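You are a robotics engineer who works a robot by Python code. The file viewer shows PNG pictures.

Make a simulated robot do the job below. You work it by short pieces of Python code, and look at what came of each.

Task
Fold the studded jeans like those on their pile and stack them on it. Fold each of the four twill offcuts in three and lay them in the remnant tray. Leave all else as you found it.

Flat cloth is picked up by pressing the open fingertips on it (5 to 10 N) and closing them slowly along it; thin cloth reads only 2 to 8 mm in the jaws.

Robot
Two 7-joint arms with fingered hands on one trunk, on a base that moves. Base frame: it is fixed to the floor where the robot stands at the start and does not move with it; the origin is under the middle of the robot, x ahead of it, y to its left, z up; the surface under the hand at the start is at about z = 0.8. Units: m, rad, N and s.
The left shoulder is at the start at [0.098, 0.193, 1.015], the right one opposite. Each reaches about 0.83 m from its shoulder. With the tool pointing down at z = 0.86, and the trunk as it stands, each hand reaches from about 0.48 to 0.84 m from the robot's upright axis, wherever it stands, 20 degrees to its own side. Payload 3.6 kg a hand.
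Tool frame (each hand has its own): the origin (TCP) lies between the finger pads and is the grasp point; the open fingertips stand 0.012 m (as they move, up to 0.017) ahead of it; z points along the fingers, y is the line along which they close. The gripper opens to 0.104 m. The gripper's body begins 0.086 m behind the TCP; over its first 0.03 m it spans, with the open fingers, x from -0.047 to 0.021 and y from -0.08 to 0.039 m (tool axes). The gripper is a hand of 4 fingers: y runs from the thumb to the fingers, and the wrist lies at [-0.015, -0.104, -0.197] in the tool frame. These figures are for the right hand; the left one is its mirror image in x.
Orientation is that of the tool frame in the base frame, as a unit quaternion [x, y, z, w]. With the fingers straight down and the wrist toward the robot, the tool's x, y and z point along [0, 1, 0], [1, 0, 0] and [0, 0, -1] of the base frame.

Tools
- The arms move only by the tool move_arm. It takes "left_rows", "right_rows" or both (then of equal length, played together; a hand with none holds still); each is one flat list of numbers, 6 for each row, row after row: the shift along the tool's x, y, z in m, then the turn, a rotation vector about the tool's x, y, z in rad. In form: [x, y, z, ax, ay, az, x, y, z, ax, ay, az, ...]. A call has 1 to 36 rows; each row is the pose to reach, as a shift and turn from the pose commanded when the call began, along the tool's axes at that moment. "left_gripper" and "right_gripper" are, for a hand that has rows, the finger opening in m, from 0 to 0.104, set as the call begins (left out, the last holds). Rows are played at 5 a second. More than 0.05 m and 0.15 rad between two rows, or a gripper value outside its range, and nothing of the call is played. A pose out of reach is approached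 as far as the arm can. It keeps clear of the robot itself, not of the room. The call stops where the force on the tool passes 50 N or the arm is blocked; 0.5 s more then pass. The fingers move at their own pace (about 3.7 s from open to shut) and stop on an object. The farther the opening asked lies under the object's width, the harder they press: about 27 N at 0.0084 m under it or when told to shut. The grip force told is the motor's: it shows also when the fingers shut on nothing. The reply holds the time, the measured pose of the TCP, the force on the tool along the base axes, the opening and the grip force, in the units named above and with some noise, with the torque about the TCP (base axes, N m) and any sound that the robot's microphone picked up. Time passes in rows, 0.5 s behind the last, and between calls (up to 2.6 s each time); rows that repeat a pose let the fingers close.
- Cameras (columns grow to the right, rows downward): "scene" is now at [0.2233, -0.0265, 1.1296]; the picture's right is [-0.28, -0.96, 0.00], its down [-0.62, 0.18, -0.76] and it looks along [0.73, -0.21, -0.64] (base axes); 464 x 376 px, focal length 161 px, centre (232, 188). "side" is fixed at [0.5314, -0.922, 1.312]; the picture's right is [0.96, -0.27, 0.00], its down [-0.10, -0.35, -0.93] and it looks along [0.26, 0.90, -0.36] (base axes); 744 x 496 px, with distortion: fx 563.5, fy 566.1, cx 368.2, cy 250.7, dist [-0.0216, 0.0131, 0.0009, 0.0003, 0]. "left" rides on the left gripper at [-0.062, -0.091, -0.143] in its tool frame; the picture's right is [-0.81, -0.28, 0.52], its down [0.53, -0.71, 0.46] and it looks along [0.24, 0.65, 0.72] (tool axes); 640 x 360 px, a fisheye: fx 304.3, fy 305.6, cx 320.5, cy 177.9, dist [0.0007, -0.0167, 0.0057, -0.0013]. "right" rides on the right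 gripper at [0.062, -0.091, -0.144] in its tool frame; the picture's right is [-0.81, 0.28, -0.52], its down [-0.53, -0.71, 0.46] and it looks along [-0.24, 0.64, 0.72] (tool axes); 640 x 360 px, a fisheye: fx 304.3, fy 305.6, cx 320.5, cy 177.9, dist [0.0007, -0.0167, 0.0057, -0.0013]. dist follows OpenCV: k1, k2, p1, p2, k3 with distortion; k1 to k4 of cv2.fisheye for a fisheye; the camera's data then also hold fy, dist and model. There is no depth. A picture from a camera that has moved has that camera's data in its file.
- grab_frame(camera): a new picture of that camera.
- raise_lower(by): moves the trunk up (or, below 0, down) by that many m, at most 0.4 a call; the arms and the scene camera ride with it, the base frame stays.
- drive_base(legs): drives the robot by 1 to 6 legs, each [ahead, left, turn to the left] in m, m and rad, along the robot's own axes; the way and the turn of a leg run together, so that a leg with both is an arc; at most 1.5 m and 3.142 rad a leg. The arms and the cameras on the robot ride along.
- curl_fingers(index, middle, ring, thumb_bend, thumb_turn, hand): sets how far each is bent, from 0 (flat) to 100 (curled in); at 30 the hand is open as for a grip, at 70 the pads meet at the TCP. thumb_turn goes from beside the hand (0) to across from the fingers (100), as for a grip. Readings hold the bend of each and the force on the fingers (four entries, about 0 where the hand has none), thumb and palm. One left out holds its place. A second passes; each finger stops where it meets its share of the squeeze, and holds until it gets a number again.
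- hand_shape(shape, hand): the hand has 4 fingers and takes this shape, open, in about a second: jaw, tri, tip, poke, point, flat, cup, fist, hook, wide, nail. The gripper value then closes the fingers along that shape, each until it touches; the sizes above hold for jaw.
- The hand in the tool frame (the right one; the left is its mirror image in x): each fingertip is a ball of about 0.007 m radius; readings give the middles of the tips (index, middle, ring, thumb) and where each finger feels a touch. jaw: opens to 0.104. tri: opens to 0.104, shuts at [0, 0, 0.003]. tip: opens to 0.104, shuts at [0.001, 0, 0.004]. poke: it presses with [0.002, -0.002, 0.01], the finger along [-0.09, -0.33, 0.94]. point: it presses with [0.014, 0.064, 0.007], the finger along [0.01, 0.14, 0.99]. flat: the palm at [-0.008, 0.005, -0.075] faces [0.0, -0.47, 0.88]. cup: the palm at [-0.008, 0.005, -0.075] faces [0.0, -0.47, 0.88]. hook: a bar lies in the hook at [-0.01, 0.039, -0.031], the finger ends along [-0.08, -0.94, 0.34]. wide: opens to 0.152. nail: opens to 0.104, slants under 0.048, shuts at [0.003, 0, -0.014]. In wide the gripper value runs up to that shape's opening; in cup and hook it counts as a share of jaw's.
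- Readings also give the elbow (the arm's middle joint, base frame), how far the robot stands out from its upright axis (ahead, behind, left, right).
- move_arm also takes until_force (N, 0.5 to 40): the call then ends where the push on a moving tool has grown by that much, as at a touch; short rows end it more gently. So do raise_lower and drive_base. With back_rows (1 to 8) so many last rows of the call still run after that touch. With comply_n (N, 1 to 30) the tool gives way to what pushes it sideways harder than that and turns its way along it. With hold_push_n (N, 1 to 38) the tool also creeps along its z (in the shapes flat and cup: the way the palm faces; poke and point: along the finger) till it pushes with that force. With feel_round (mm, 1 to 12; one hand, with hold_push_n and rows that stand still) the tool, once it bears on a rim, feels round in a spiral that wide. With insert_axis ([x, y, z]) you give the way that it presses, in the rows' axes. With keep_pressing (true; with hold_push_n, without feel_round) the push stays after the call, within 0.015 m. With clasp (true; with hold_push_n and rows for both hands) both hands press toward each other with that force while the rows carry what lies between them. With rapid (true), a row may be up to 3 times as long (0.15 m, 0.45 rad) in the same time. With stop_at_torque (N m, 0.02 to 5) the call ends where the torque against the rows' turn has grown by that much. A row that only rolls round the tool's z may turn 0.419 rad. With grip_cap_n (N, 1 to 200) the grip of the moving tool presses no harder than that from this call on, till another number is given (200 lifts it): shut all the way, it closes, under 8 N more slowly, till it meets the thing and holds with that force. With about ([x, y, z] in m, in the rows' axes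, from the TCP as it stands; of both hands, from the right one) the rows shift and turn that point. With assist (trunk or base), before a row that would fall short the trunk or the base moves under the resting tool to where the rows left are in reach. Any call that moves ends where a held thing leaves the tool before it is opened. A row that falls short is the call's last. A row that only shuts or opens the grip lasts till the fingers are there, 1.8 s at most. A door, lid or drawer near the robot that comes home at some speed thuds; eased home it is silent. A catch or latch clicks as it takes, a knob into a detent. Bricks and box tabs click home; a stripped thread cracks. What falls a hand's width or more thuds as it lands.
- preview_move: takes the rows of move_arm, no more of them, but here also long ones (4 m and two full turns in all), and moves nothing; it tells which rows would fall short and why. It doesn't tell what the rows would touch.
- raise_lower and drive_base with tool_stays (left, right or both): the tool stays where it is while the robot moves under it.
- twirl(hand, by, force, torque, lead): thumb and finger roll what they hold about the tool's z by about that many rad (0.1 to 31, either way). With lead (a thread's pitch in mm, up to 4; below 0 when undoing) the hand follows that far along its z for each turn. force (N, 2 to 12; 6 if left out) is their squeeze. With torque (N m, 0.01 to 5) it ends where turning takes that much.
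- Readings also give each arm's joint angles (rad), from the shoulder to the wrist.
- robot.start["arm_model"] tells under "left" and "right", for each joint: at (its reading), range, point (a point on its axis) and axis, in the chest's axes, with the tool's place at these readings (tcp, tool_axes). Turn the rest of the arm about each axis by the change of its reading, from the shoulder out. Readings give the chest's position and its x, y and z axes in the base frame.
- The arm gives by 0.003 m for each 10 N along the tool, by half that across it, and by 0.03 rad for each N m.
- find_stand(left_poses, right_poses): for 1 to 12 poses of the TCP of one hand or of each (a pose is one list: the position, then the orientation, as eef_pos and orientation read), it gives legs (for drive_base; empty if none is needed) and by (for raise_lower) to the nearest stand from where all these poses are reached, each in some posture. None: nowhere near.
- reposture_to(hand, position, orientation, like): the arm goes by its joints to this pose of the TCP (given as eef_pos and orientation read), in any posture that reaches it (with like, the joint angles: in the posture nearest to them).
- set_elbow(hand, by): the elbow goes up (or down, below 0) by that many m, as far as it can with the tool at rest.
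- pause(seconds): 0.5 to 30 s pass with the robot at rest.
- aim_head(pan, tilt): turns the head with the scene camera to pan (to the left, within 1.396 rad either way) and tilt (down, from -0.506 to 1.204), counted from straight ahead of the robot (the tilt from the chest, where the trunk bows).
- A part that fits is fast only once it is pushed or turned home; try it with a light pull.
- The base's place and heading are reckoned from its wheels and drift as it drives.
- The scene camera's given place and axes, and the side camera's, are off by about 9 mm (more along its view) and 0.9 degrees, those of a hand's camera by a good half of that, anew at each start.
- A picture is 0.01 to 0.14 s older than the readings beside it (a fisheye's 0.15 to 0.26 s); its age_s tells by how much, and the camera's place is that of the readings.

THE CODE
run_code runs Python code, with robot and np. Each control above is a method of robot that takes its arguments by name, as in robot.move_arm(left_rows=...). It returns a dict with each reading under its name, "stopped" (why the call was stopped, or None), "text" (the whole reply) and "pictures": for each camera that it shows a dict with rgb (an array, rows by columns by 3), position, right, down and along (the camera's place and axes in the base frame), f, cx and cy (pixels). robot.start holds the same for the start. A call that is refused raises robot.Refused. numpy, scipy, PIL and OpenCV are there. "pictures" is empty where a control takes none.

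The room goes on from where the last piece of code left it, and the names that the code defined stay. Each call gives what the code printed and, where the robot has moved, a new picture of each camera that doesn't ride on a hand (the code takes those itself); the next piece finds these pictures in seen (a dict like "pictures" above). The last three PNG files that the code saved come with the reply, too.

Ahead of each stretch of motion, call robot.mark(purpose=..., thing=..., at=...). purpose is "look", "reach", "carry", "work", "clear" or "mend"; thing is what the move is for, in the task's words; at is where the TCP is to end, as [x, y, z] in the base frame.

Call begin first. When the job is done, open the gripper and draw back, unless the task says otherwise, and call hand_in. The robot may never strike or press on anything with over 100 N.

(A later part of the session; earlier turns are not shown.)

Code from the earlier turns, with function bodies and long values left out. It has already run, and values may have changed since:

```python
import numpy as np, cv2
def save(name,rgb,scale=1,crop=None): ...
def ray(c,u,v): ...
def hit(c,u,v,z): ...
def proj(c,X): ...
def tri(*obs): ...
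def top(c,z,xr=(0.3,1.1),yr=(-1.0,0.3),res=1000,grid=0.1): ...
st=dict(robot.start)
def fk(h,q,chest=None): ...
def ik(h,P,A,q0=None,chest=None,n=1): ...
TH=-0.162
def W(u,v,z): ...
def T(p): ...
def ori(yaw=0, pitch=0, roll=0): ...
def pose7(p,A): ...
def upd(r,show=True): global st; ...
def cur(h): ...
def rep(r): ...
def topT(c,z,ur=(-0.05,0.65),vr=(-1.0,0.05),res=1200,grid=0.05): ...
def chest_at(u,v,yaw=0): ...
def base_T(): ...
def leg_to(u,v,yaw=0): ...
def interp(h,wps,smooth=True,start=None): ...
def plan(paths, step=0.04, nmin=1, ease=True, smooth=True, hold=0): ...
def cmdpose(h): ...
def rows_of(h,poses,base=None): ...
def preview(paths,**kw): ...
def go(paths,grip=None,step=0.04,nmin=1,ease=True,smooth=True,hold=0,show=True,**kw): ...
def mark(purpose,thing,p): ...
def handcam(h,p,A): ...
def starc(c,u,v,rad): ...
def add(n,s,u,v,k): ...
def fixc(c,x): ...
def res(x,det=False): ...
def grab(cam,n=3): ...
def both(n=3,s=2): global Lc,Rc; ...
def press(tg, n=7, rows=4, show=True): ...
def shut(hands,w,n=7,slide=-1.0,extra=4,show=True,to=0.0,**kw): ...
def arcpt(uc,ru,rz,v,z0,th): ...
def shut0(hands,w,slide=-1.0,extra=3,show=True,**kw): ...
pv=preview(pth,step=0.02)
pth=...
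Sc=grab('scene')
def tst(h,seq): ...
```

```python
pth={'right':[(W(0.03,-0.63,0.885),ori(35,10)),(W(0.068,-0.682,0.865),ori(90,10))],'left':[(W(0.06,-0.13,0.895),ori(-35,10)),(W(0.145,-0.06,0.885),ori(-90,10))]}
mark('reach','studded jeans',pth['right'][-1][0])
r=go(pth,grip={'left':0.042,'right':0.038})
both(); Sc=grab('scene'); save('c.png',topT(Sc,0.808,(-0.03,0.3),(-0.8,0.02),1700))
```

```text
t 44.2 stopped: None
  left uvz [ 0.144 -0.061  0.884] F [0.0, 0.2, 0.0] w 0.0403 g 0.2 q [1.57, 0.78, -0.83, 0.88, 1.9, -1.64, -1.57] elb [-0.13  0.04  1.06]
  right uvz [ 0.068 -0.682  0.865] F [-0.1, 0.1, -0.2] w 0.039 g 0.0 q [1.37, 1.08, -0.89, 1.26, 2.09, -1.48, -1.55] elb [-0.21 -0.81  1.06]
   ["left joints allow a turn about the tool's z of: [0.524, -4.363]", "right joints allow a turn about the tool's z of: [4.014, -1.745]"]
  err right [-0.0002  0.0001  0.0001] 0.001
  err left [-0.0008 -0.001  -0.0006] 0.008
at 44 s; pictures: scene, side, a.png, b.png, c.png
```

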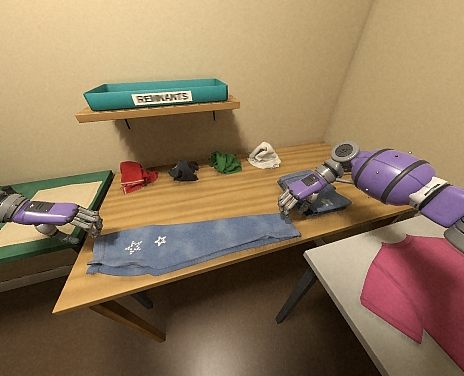

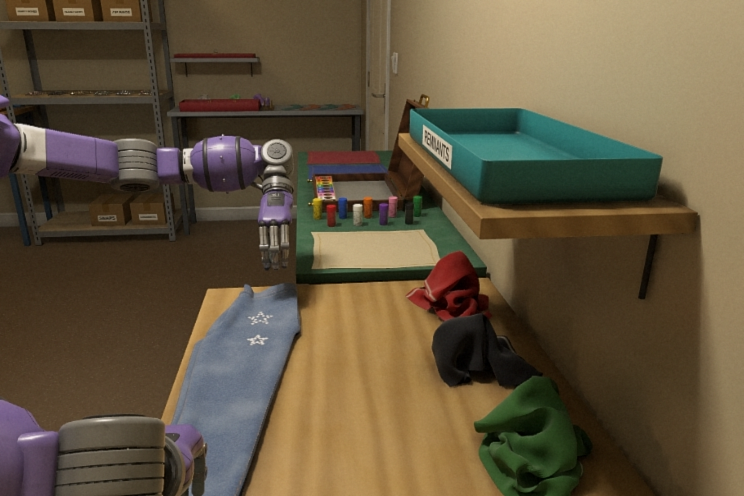

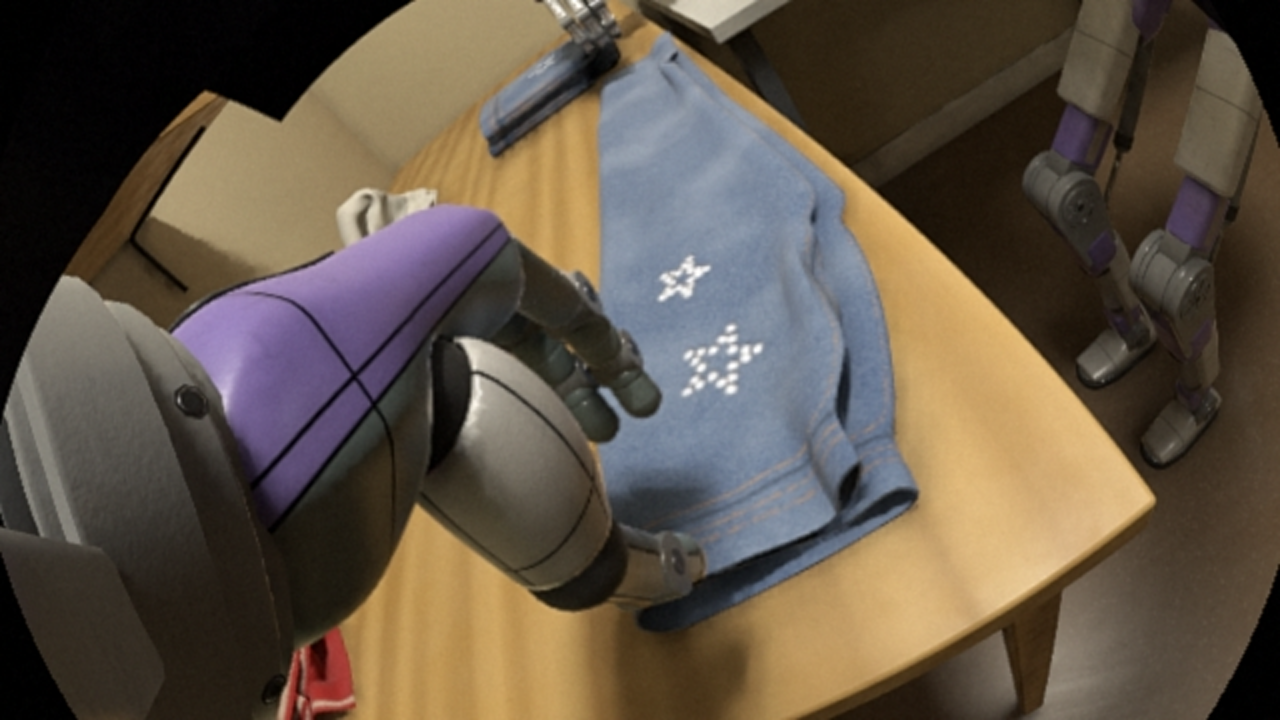

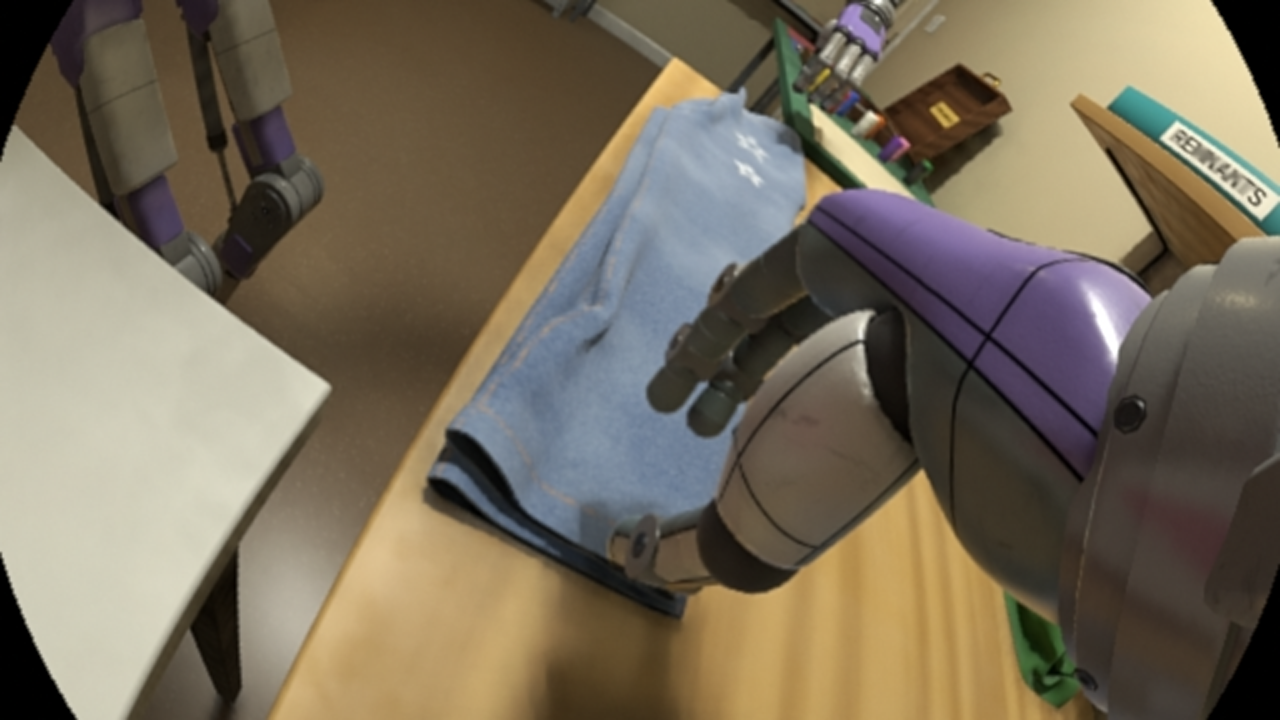

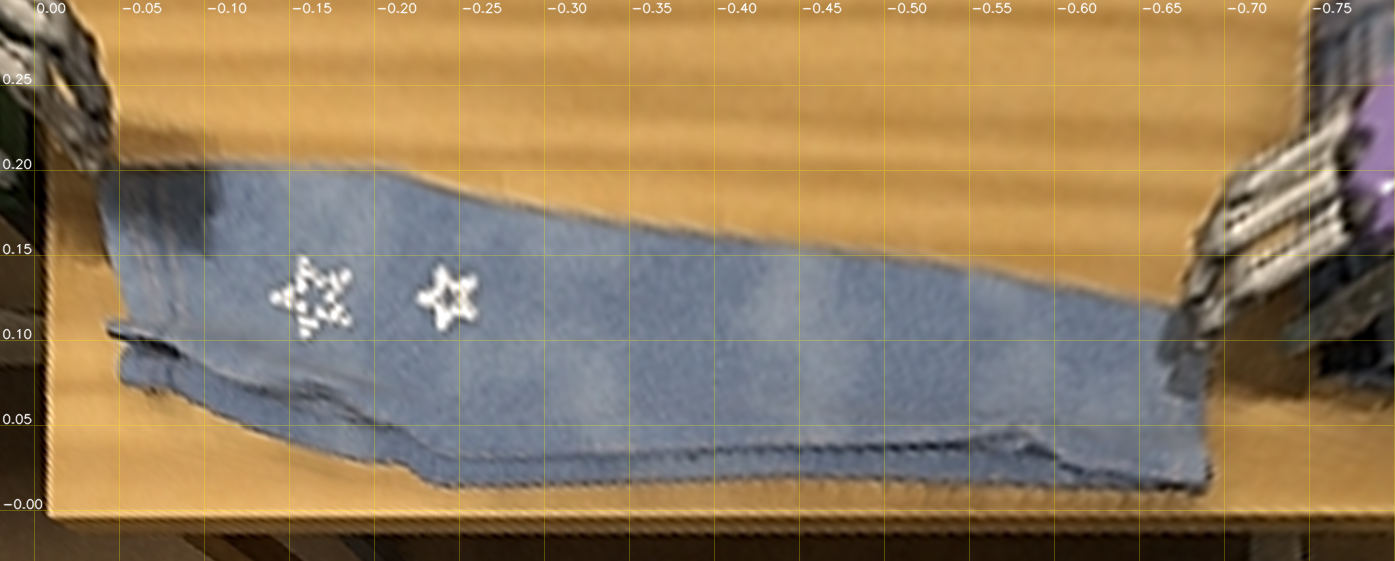

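```python
ZS=0.7995
def fwd(yaw): a=TH+np.radians(yaw); return np.array([np.cos(a),np.sin(a),0])
def edge_pose(pin,yaw,out,hs,g):
    # pin: centre of the digit that rests on the cloth; the other stands hs lower
    s=1 if out=='thumb' else -1
    p=s*np.degrees(np.arcsin(min(hs/g,0.42))); A=ori(yaw,p)
    return pin-A@np.array([0,s*g/2,0.0035]),A
def edge_start(uv,yaw,out,hs,w,gap=0.009,dz=0.0):
    g=w+0.0145; s=1 if out=='thumb' else -1
    pin=W(uv[0],uv[1],ZS+hs+0.007+dz)+s*fwd(yaw)*(np.sqrt(g*g-hs*hs)-gap)
    return edge_pose(pin,yaw,out,hs,g)
def edge_close(spec,extra=3,gend=0.018,show=True):
    # spec: hand -> (yaw,out,hs,w)
    a={}; k=max(int(np.ceil(w/0.0056)) for _,_,_,w in spec.values())
    for h,(yaw,out,hs,w) in spec.items():
        g0=w+0.0145; P0_,A0_=edge_pose(np.zeros(3),yaw,out,hs,g0); poses=[]
        for i in range(1,k+extra+1):
            poses.append(edge_pose(np.zeros(3),yaw,out,hs,max(gend,g0-0.0056*i)))
        a[h+'_rows']=rows_of(h,poses,(P0_,A0_)); a[h+'_gripper']=0.0
    r=upd(robot.move_arm(**a),show)
    if show: print({h:st[h+'_fingertips'] for h in spec})
    return r
save('c.png',topT(Rc,0.808,(-0.02,0.16),(-0.74,-0.5),4000,0.02))
P,A=edge_start((0.063,-0.692),90,'thumb',0.008,0.03,dz=0.003); print(T(P))
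mark('reach','studded jeans',P)
r=go({'right':[(P,A)]},grip={'right':0.03},step=0.015)
r=upd(robot.move_arm(right_rows=[0.]*6*4,hold_push_n=6.0)); print(st['right_finger forces'])
Rc=grab('right'); save('b.png',Rc['rgb'],4,(200,120,440,340))
```

```text
[ 0.063      -0.67974172  0.81694298]
t 45.4 stopped: None
  left uvz [ 0.144 -0.061  0.884] F [0.0, 0.2, 0.1] w 0.0403 g 0.1 q [1.57, 0.78, -0.83, 0.88, 1.9, -1.63, -1.56] elb [-0.13  0.04  1.06]
  right uvz [ 0.063 -0.68   0.817] F [-0.1, -0.3, 0.7] w 0.0278 g 0.1 q [1.29, 1.04, -0.89, 1.21, 2.07, -1.42, -1.64] elb [-0.21 -0.81  1.05]
   ['right_touch: [-, -, -, [0.0031, -0.026, 0.012]]', "right joints allow a turn about the tool's z of: [1.047, -1.571]"]
  err right [ 0.0002 -0.0001  0.0003] 0.004
t 46.4 stopped: None
  left uvz [ 0.144 -0.061  0.884] F [-0.1, 0.2, 0.0] w 0.0403 g 0.1 q [1.57, 0.78, -0.83, 0.88, 1.9, -1.63, -1.56] elb [-0.13  0.04  1.06]
  right uvz [ 0.063 -0.679  0.816] F [0.3, -1.1, 5.9] w 0.0314 g 0.0 q [1.29, 1.04, -0.89, 1.21, 2.06, -1.42, -1.64] elb [-0.21 -0.81  1.05]
   ['left_mean force: [-0.03, 0.25, 0.0]', 'right_mean force: [-0.26, -1.12, 4.91]', 'right_touch: [-, -, -, [0.0032, -0.0262, 0.012]]', "right joints allow a turn about the tool's z of: [1.047, -1.571]"]
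[0.1, 0.0, 0.0, 0.0, 5.4, 0.0]
at 46 s; pictures: scene, side, c.png, b.png
```

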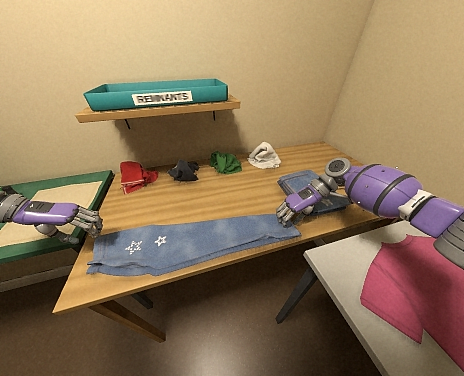

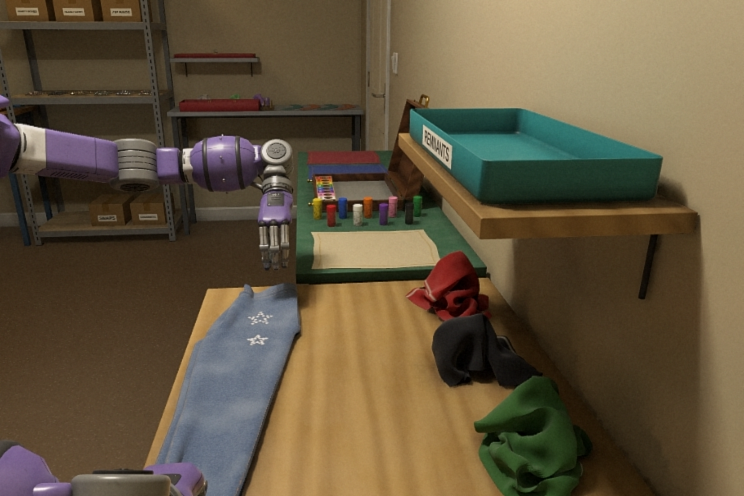

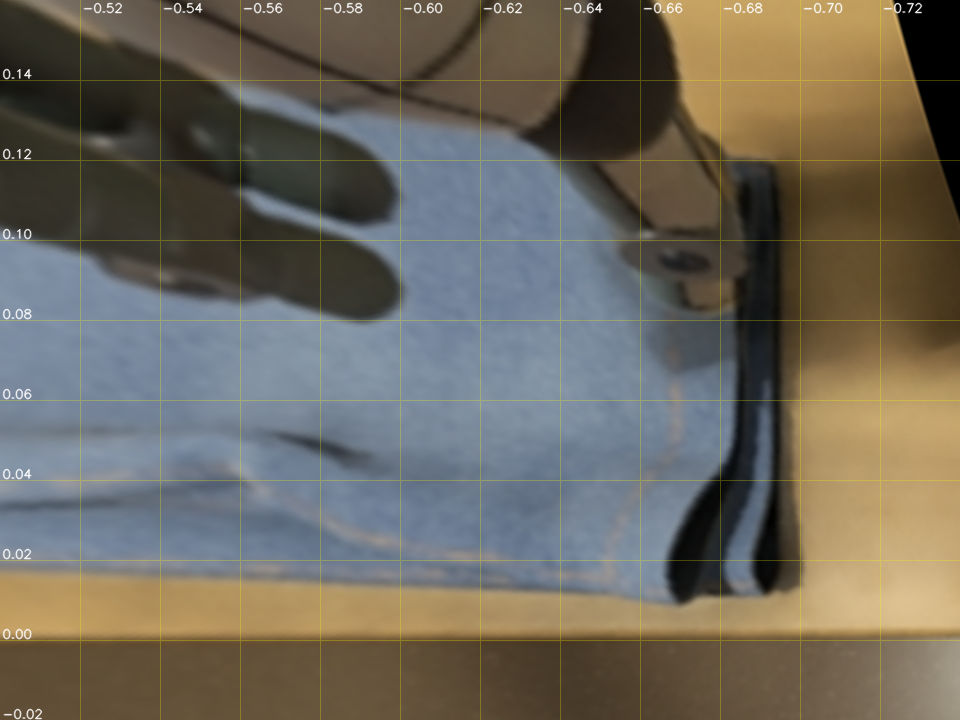

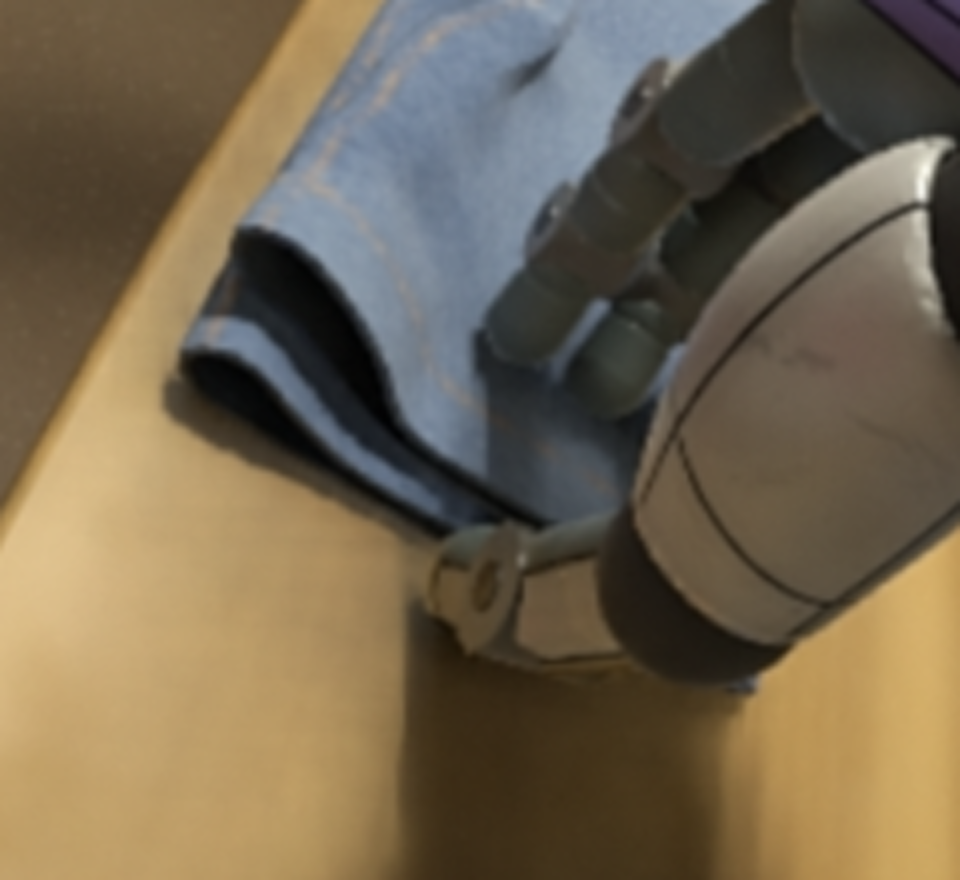

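```python
ZS=0.8005
def edge_close(spec,extra=3,gend=0.018,show=True,dn=0.0):
    a={}; k=max(int(np.ceil(w/0.0056)) for _,_,_,w in spec.values())
    for h,(yaw,out,hs,w) in spec.items():
        g0=w+0.0145; P0_,A0_=edge_pose(np.zeros(3),yaw,out,hs,g0); poses=[]
        for i in range(1,k+extra+1):
            poses.append(edge_pose(np.array([0,0,-dn]),yaw,out,hs-dn,max(gend,g0-0.0056*i)))
        a[h+'_rows']=rows_of(h,poses,(P0_,A0_)); a[h+'_gripper']=0.0
    r=upd(robot.move_arm(**a),show)
    if show: print({h:st[h+'_fingertips'] for h in spec})
    return r
r=edge_close({'right':(90,'thumb',0.008,0.03)},dn=0.003); print(st['right_finger forces'])
Rc=grab('right'); save('b.png',Rc['rgb'],4,(200,120,440,340))
```

```text
t 48.5 stopped: None
  left uvz [ 0.144 -0.061  0.884] F [0.0, 0.3, 0.0] w 0.0403 g 0.0 q [1.57, 0.78, -0.83, 0.88, 1.9, -1.63, -1.56] elb [-0.13  0.04  1.06]
  right uvz [ 0.064 -0.667  0.816] F [-0.4, -3.1, 7.7] w 0.0 g 26.6 q [1.25, 1.0, -0.85, 1.16, 2.14, -1.44, -1.7] elb [-0.2  -0.8   1.04]
   ['left_mean force: [-0.05, 0.27, 0.03]', 'right_mean force: [-0.41, -3.9, 9.5]', 'right_touch: [-, -, -, [0.0048, -0.0139, 0.0122]]', "right joints allow a turn about the tool's z of: [1.047, -1.571]"]
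{'right': [[0.0054, 0.0021, 0.0043], [-0.0096, 0.002, 0.0047], [-0.0279, -0.0003, 0.0014], [-0.0004, -0.0102, 0.0032]]}
[0.0, 0.0, 0.1, 0.0, 0.8, 0.0]
at 49 s; pictures: scene, side, b.png
```

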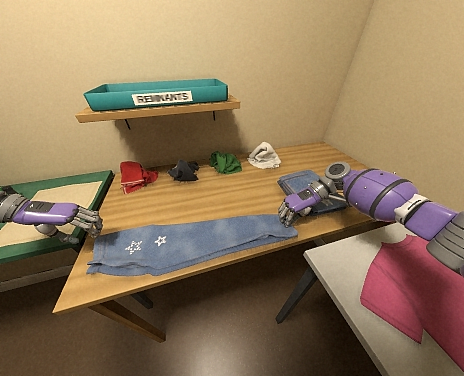

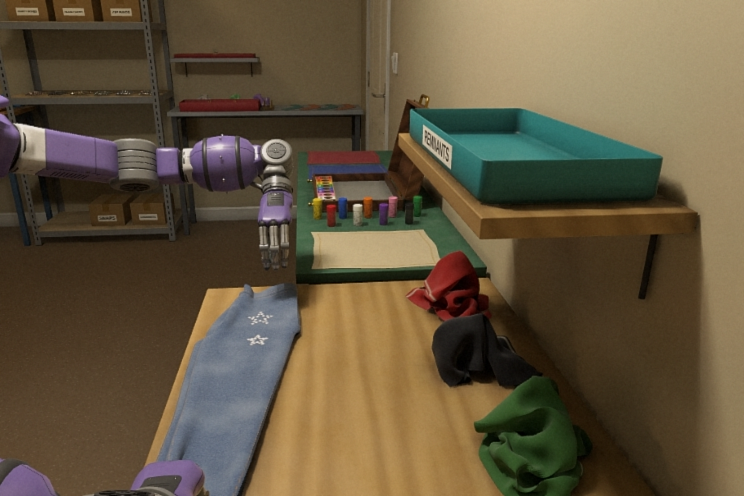

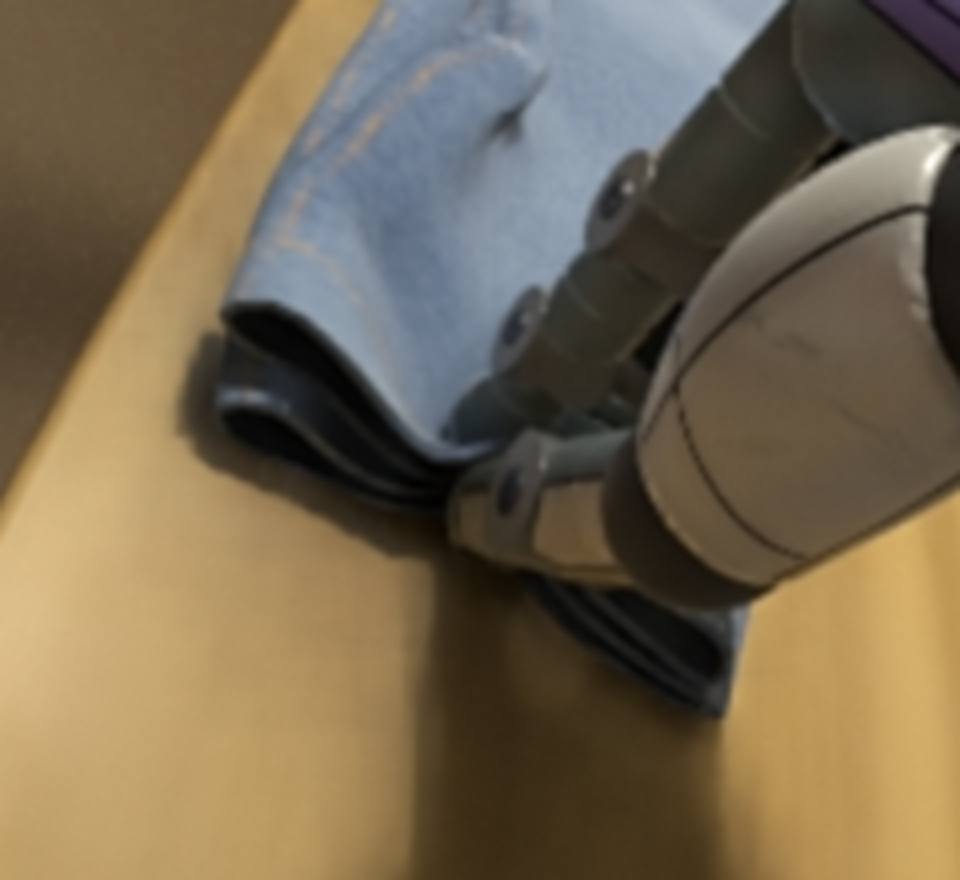

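```python
def arcv(u,vc,r,rz,z0,th,sg=-1): return W(u,vc+sg*r*np.cos(np.radians(th)),z0+rz*np.sin(np.radians(th)))
pth={'right':[(arcv(0.064,-0.538,0.129,0.112,0.82,t),ori(90,16-t*0.38)) for t in (15,35,60)]}
mark('work','studded jeans',pth['right'][-1][0])
r=go(pth,step=0.025)
both()
```

```text
t 50.3 stopped: None
  left uvz [ 0.144 -0.061  0.884] F [-0.2, 0.4, 0.1] w 0.0403 g 0.0 q [1.57, 0.78, -0.83, 0.88, 1.9, -1.63, -1.56] elb [-0.13  0.04  1.06]
  right uvz [ 0.063 -0.602  0.914] F [-0.3, -0.2, -0.1] w 0.0 g 26.7 q [1.55, 1.03, -0.97, 1.67, 1.78, -1.46, -1.02] elb [-0.18 -0.81  1.08]
   ["right joints allow a turn about the tool's z of: [3.491, -2.269]"]
  err right [-0.0009  0.0005 -0.003 ] 0.008
at 51 s; pictures: scene, side, a.png, b.png
```

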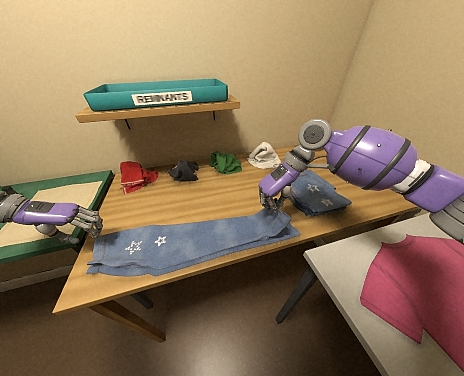

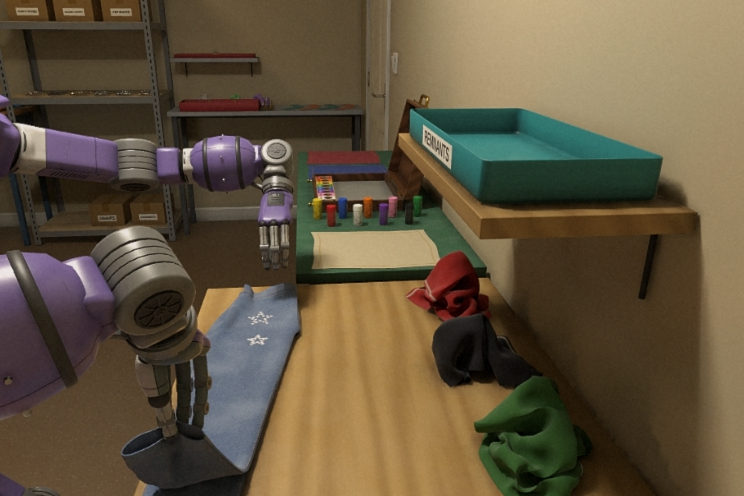

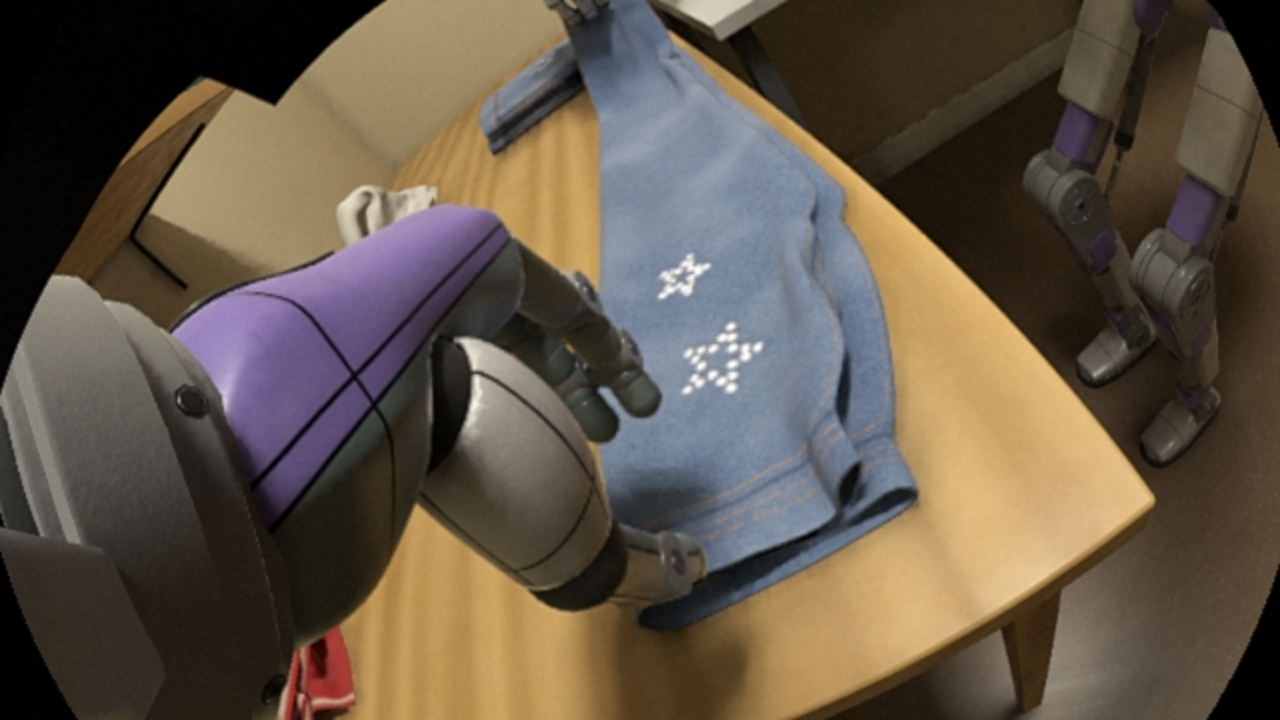

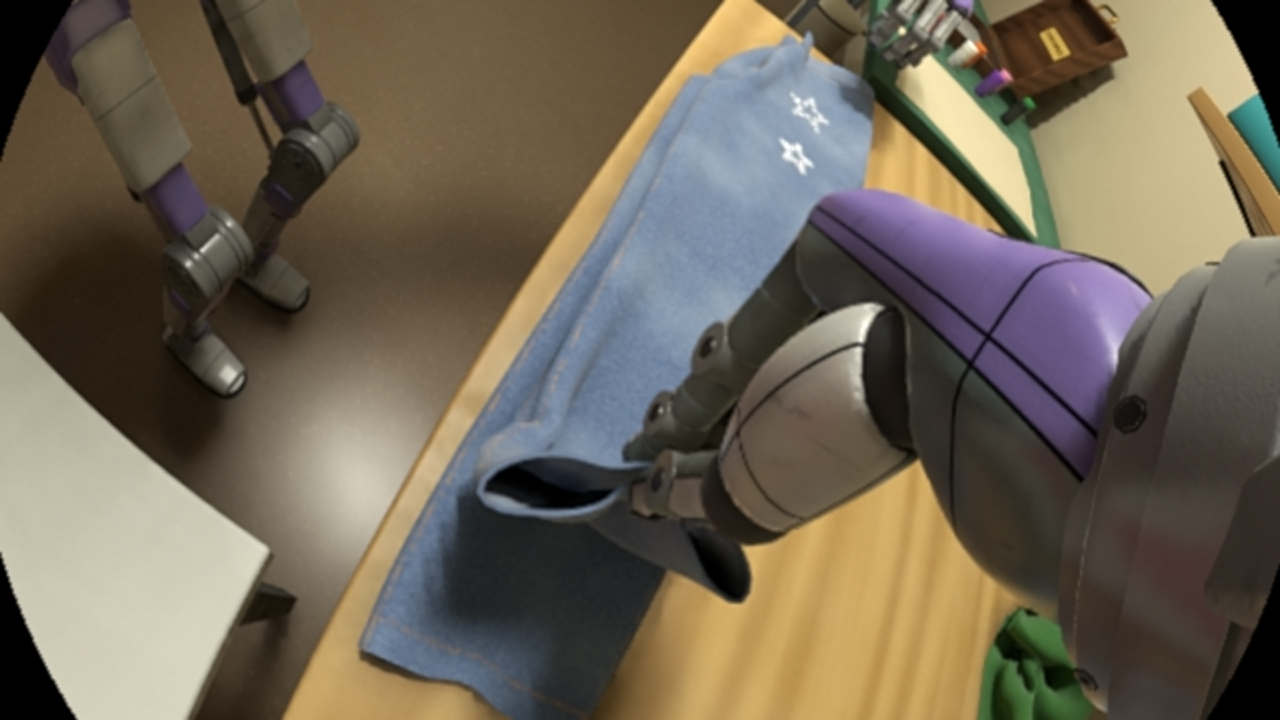

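```python
pth={'right':[(arcv(0.065,-0.534,0.132,0.105,0.824,t),ori(90,16-t*0.33)) for t in (85,110,135,158)]+[(W(0.066,-0.399,0.832),ori(90,-42))]}
mark('work','studded jeans',pth['right'][-1][0])
r=go(pth,step=0.025)
both(); Sc=grab('scene'); save('c.png',Sc['rgb'],5,(150,150,330,290))
```

```text
t 53.2 stopped: None
  left uvz [ 0.144 -0.061  0.884] F [0.1, 0.5, 0.1] w 0.0403 g 0.0 q [1.57, 0.78, -0.83, 0.88, 1.9, -1.63, -1.56] elb [-0.13  0.04  1.06]
  right uvz [ 0.065 -0.399  0.832] F [0.4, 1.0, 0.1] w 0.0 g 26.9 q [1.71, 0.26, -1.42, 1.47, 1.19, -1.66, -0.39] elb [-0.05 -0.6   1.05]
   ["right joints allow a turn about the tool's z of: [2.618, -1.222]"]
  err right [-0.0005  0.0001  0.0004] 0.006
at 54 s; pictures: scene, side, a.png, b.png, c.png
```

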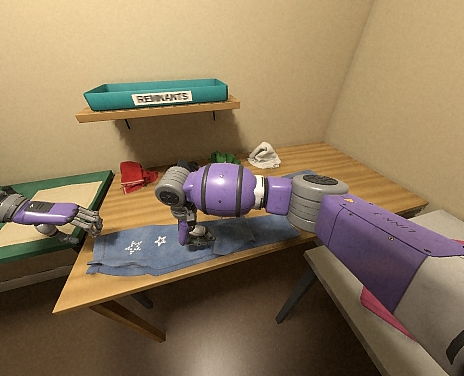

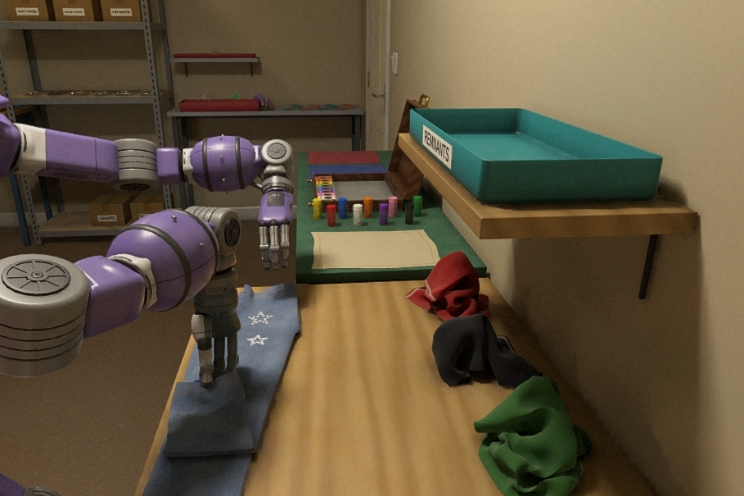

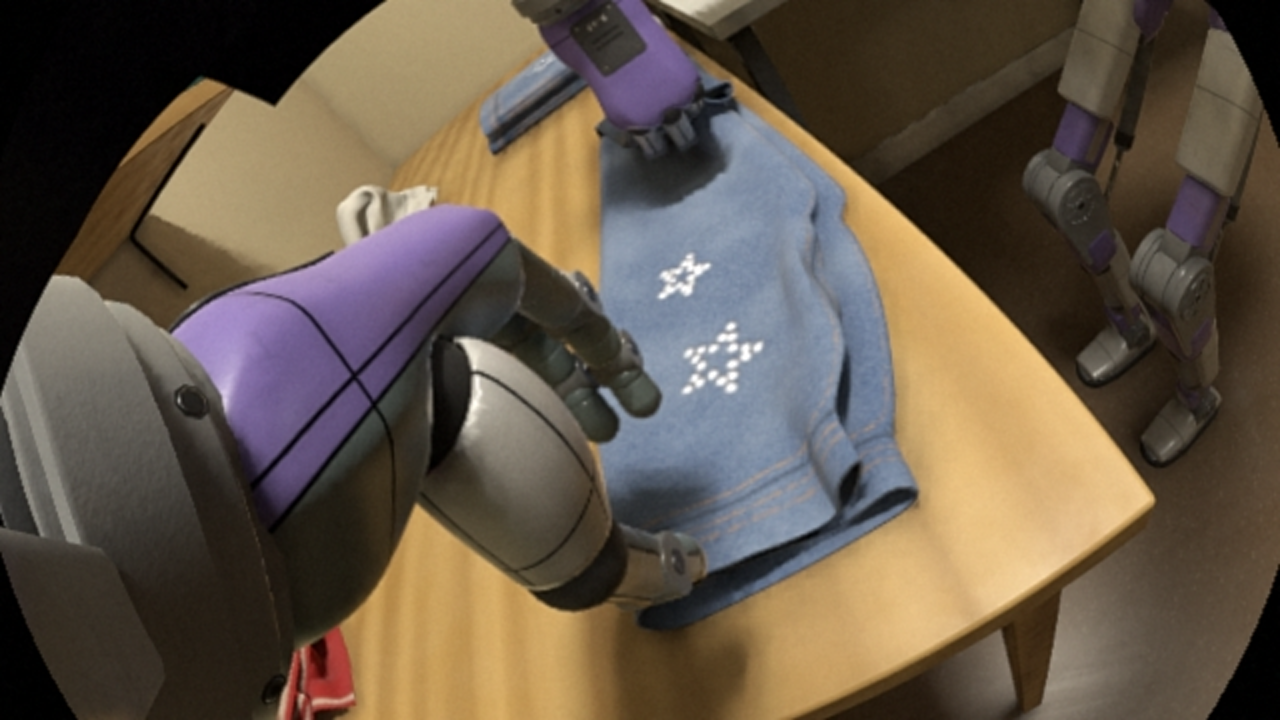

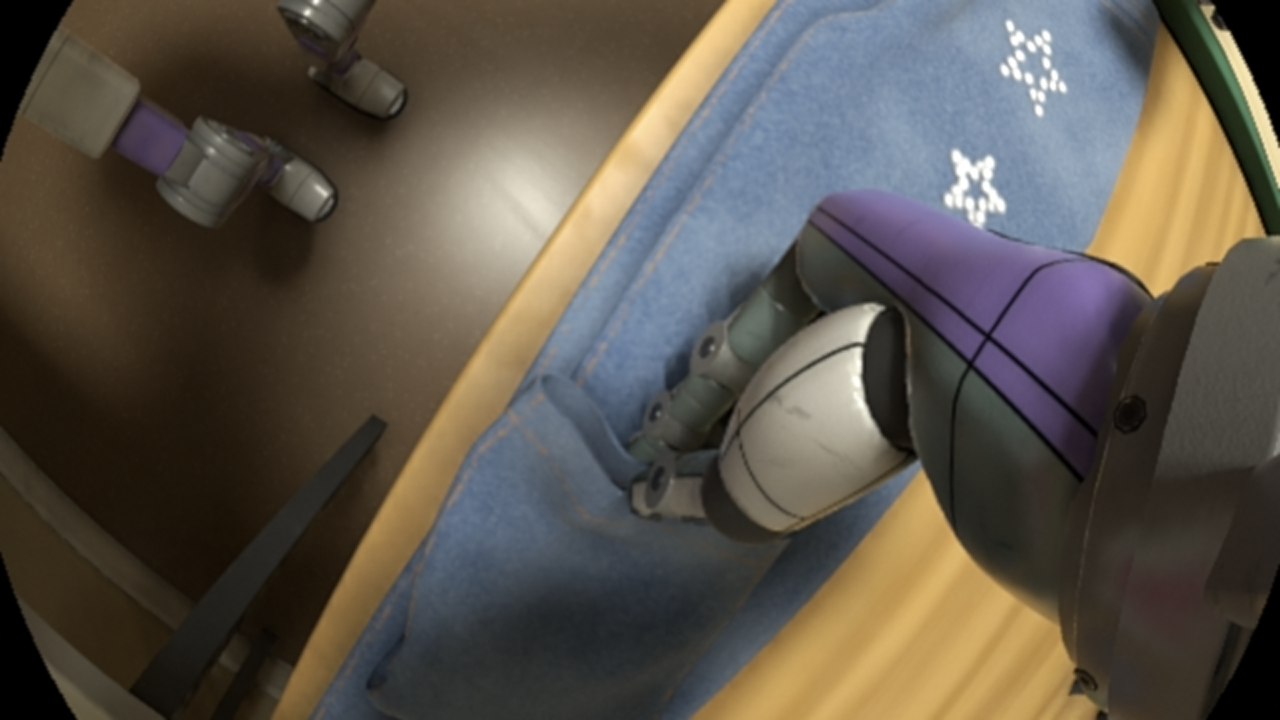

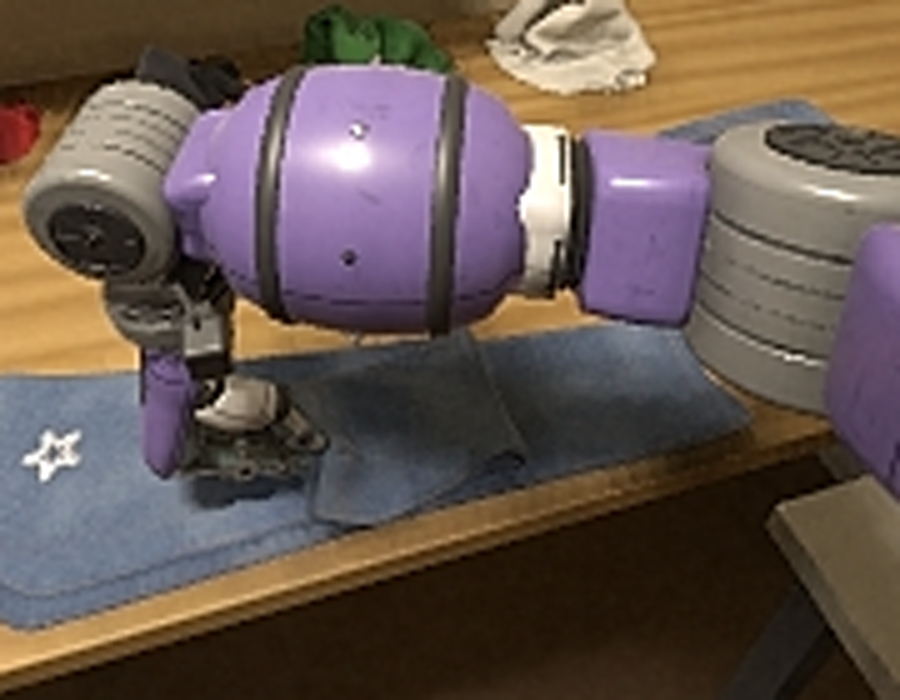

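```python
mark('clear','studded jeans',W(0.066,-0.372,0.86))
r=go({'right':[(W(0.066,-0.392,0.836),ori(90,-42)),(W(0.066,-0.372,0.842),ori(90,-38)),(W(0.066,-0.375,0.875),ori(90,-28))]},grip={'right':0.03},step=0.012,show=False)
mark('reach','studded jeans',W(0.063,-0.675,0.85))
r=go({'right':[(W(0.065,-0.5,0.9),ori(90,-8)),(W(0.063,-0.66,0.875),ori(90,6)),(W(0.063,-0.676,0.845),ori(90,6))]})
Rc=grab('right'); save('b.png',Rc['rgb'],2); save('c.png',topT(Rc,0.804,(-0.02,0.2),(-0.74,-0.3),3000,0.02))
```

```text
t 58.7 stopped: None
  left uvz [ 0.144 -0.061  0.884] F [-0.1, 0.3, 0.1] w 0.0403 g 0.0 q [1.57, 0.78, -0.83, 0.88, 1.9, -1.63, -1.56] elb [-0.13  0.04  1.06]
  right uvz [ 0.063 -0.677  0.846] F [0.0, 0.0, 0.3] w 0.0294 g 0.0 q [1.32, 1.08, -0.87, 1.33, 2.0, -1.43, -1.51] elb [-0.21 -0.81  1.06]
   ["right joints allow a turn about the tool's z of: [3.84, -1.745]"]
  err right [ 0.0003 -0.001   0.0007] 0.003
at 59 s; pictures: scene, side, b.png, c.png
```

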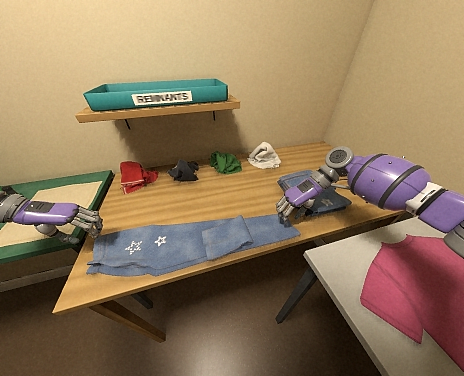

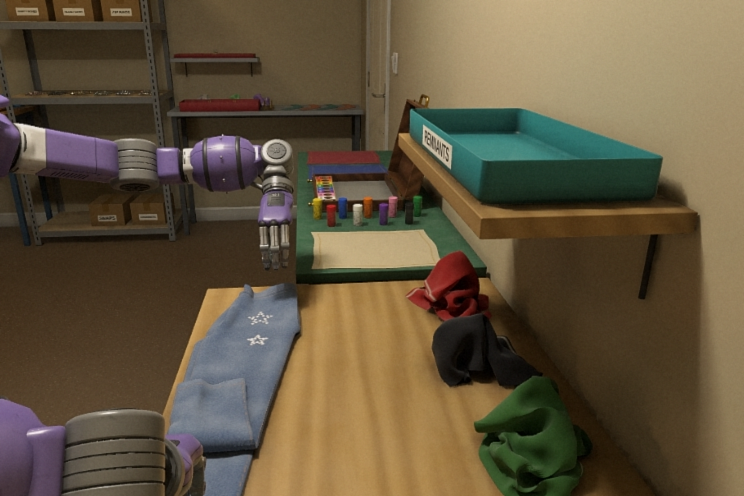

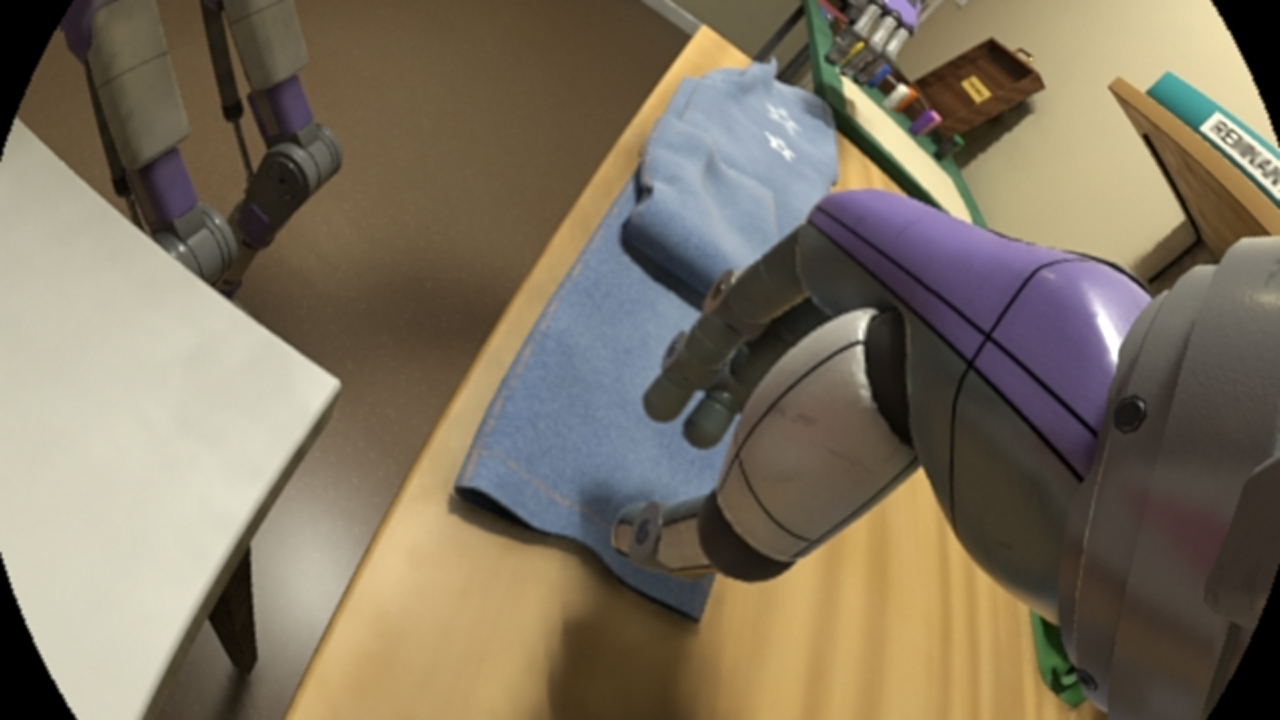

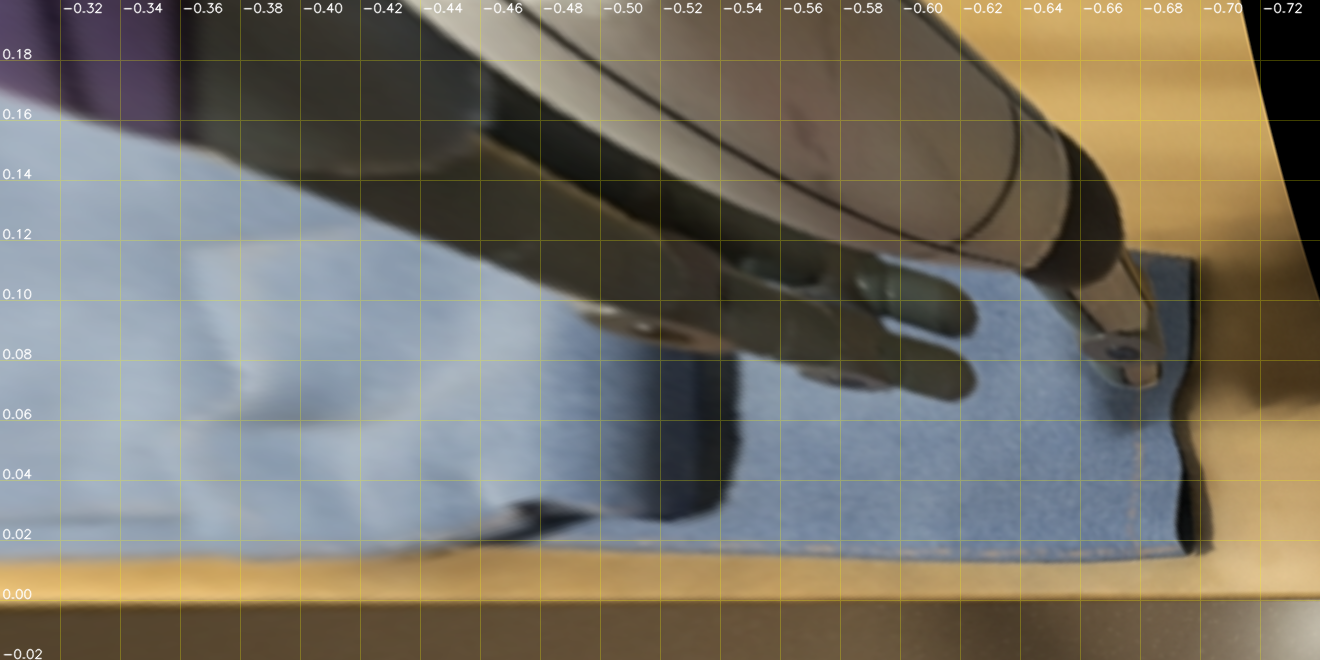

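```python
def edge_grab(specs,force=6.0,dn=0.002,gap=0.009,show=True):
    # specs: hand -> (uv,yaw,out,hs,w)
    tg={h:[edge_start(uv,yaw,out,hs,w,gap=gap,dz=0.003)] for h,(uv,yaw,out,hs,w) in specs.items()}
    r=go(tg,grip={h:s[4] for h,s in specs.items()},step=0.015,show=False)
    r=upd(robot.move_arm(**{h+'_rows':[0.]*6*3 for h in specs},hold_push_n=force),False)
    if show: print({h:(T(cur(h)[0]).round(4),st[h+'_ft_force'],st[h+'_finger forces']) for h in specs})
    return edge_close({h:s[1:] for h,s in specs.items()},dn=dn,show=show)
mark('reach','studded jeans',W(0.062,-0.675,0.814))
r=edge_grab({'right':((0.061,-0.695),90,'thumb',0.005,0.036)})
Rc=grab('right'); save('a.png',Rc['rgb'],4,(200,120,440,340))
pth={'right':[(arcv(0.062,-0.538,0.125,0.112,0.818,t),ori(90,10-t*0.3)) for t in (15,35,60)]}
mark('work','studded jeans',pth['right'][-1][0])
r=go(pth,step=0.025)
Rc=grab('right'); save('b.png',Rc['rgb'],2)
```

```text
{'right': (array([ 0.0609, -0.6784,  0.815 ]), [-0.2, -1.1, 6.5], [0.0, 0.1, 0.0, 0.0, 6.2, 0.0])}
t 63.0 stopped: None
  left uvz [ 0.144 -0.061  0.884] F [-0.2, 0.3, 0.2] w 0.0403 g 0.0 q [1.57, 0.78, -0.83, 0.88, 1.9, -1.63, -1.56] elb [-0.13  0.04  1.06]
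  right uvz [ 0.061 -0.662  0.814] F [-0.5, -1.0, 5.4] w 0.0 g 27.4 q [1.24, 1.03, -0.85, 1.28, 2.02, -1.38, -1.58] elb [-0.21 -0.81  1.04]
   ['left_mean force: [-0.14, 0.28, 0.17]', 'right_mean force: [-0.75, -2.92, 7.99]', "right joints allow a turn about the tool's z of: [1.047, -1.745]"]
{'right': [[0.0052, -0.0046, 0.0009], [-0.0123, -0.0004, 0.0041], [-0.0284, -0.0003, -0.0003], [-0.0021, -0.006, 0.0029]]}
t 64.8 stopped: None
  left uvz [ 0.144 -0.061  0.884] F [-0.2, 0.2, 0.1] w 0.0403 g 0.2 q [1.57, 0.78, -0.83, 0.88, 1.89, -1.63, -1.57] elb [-0.13  0.04  1.06]
  right uvz [ 0.062 -0.601  0.913] F [-0.2, 0.3, 0.1] w 0.0 g 27.2 q [1.51, 1.01, -0.92, 1.68, 1.74, -1.48, -1.0] elb [-0.18 -0.8   1.08]
   ["right joints allow a turn about the tool's z of: [3.491, -2.269]"]
  err right [-0.0001 -0.0002 -0.0024] 0.011
at 65 s; pictures: scene, side, a.png, b.png
```

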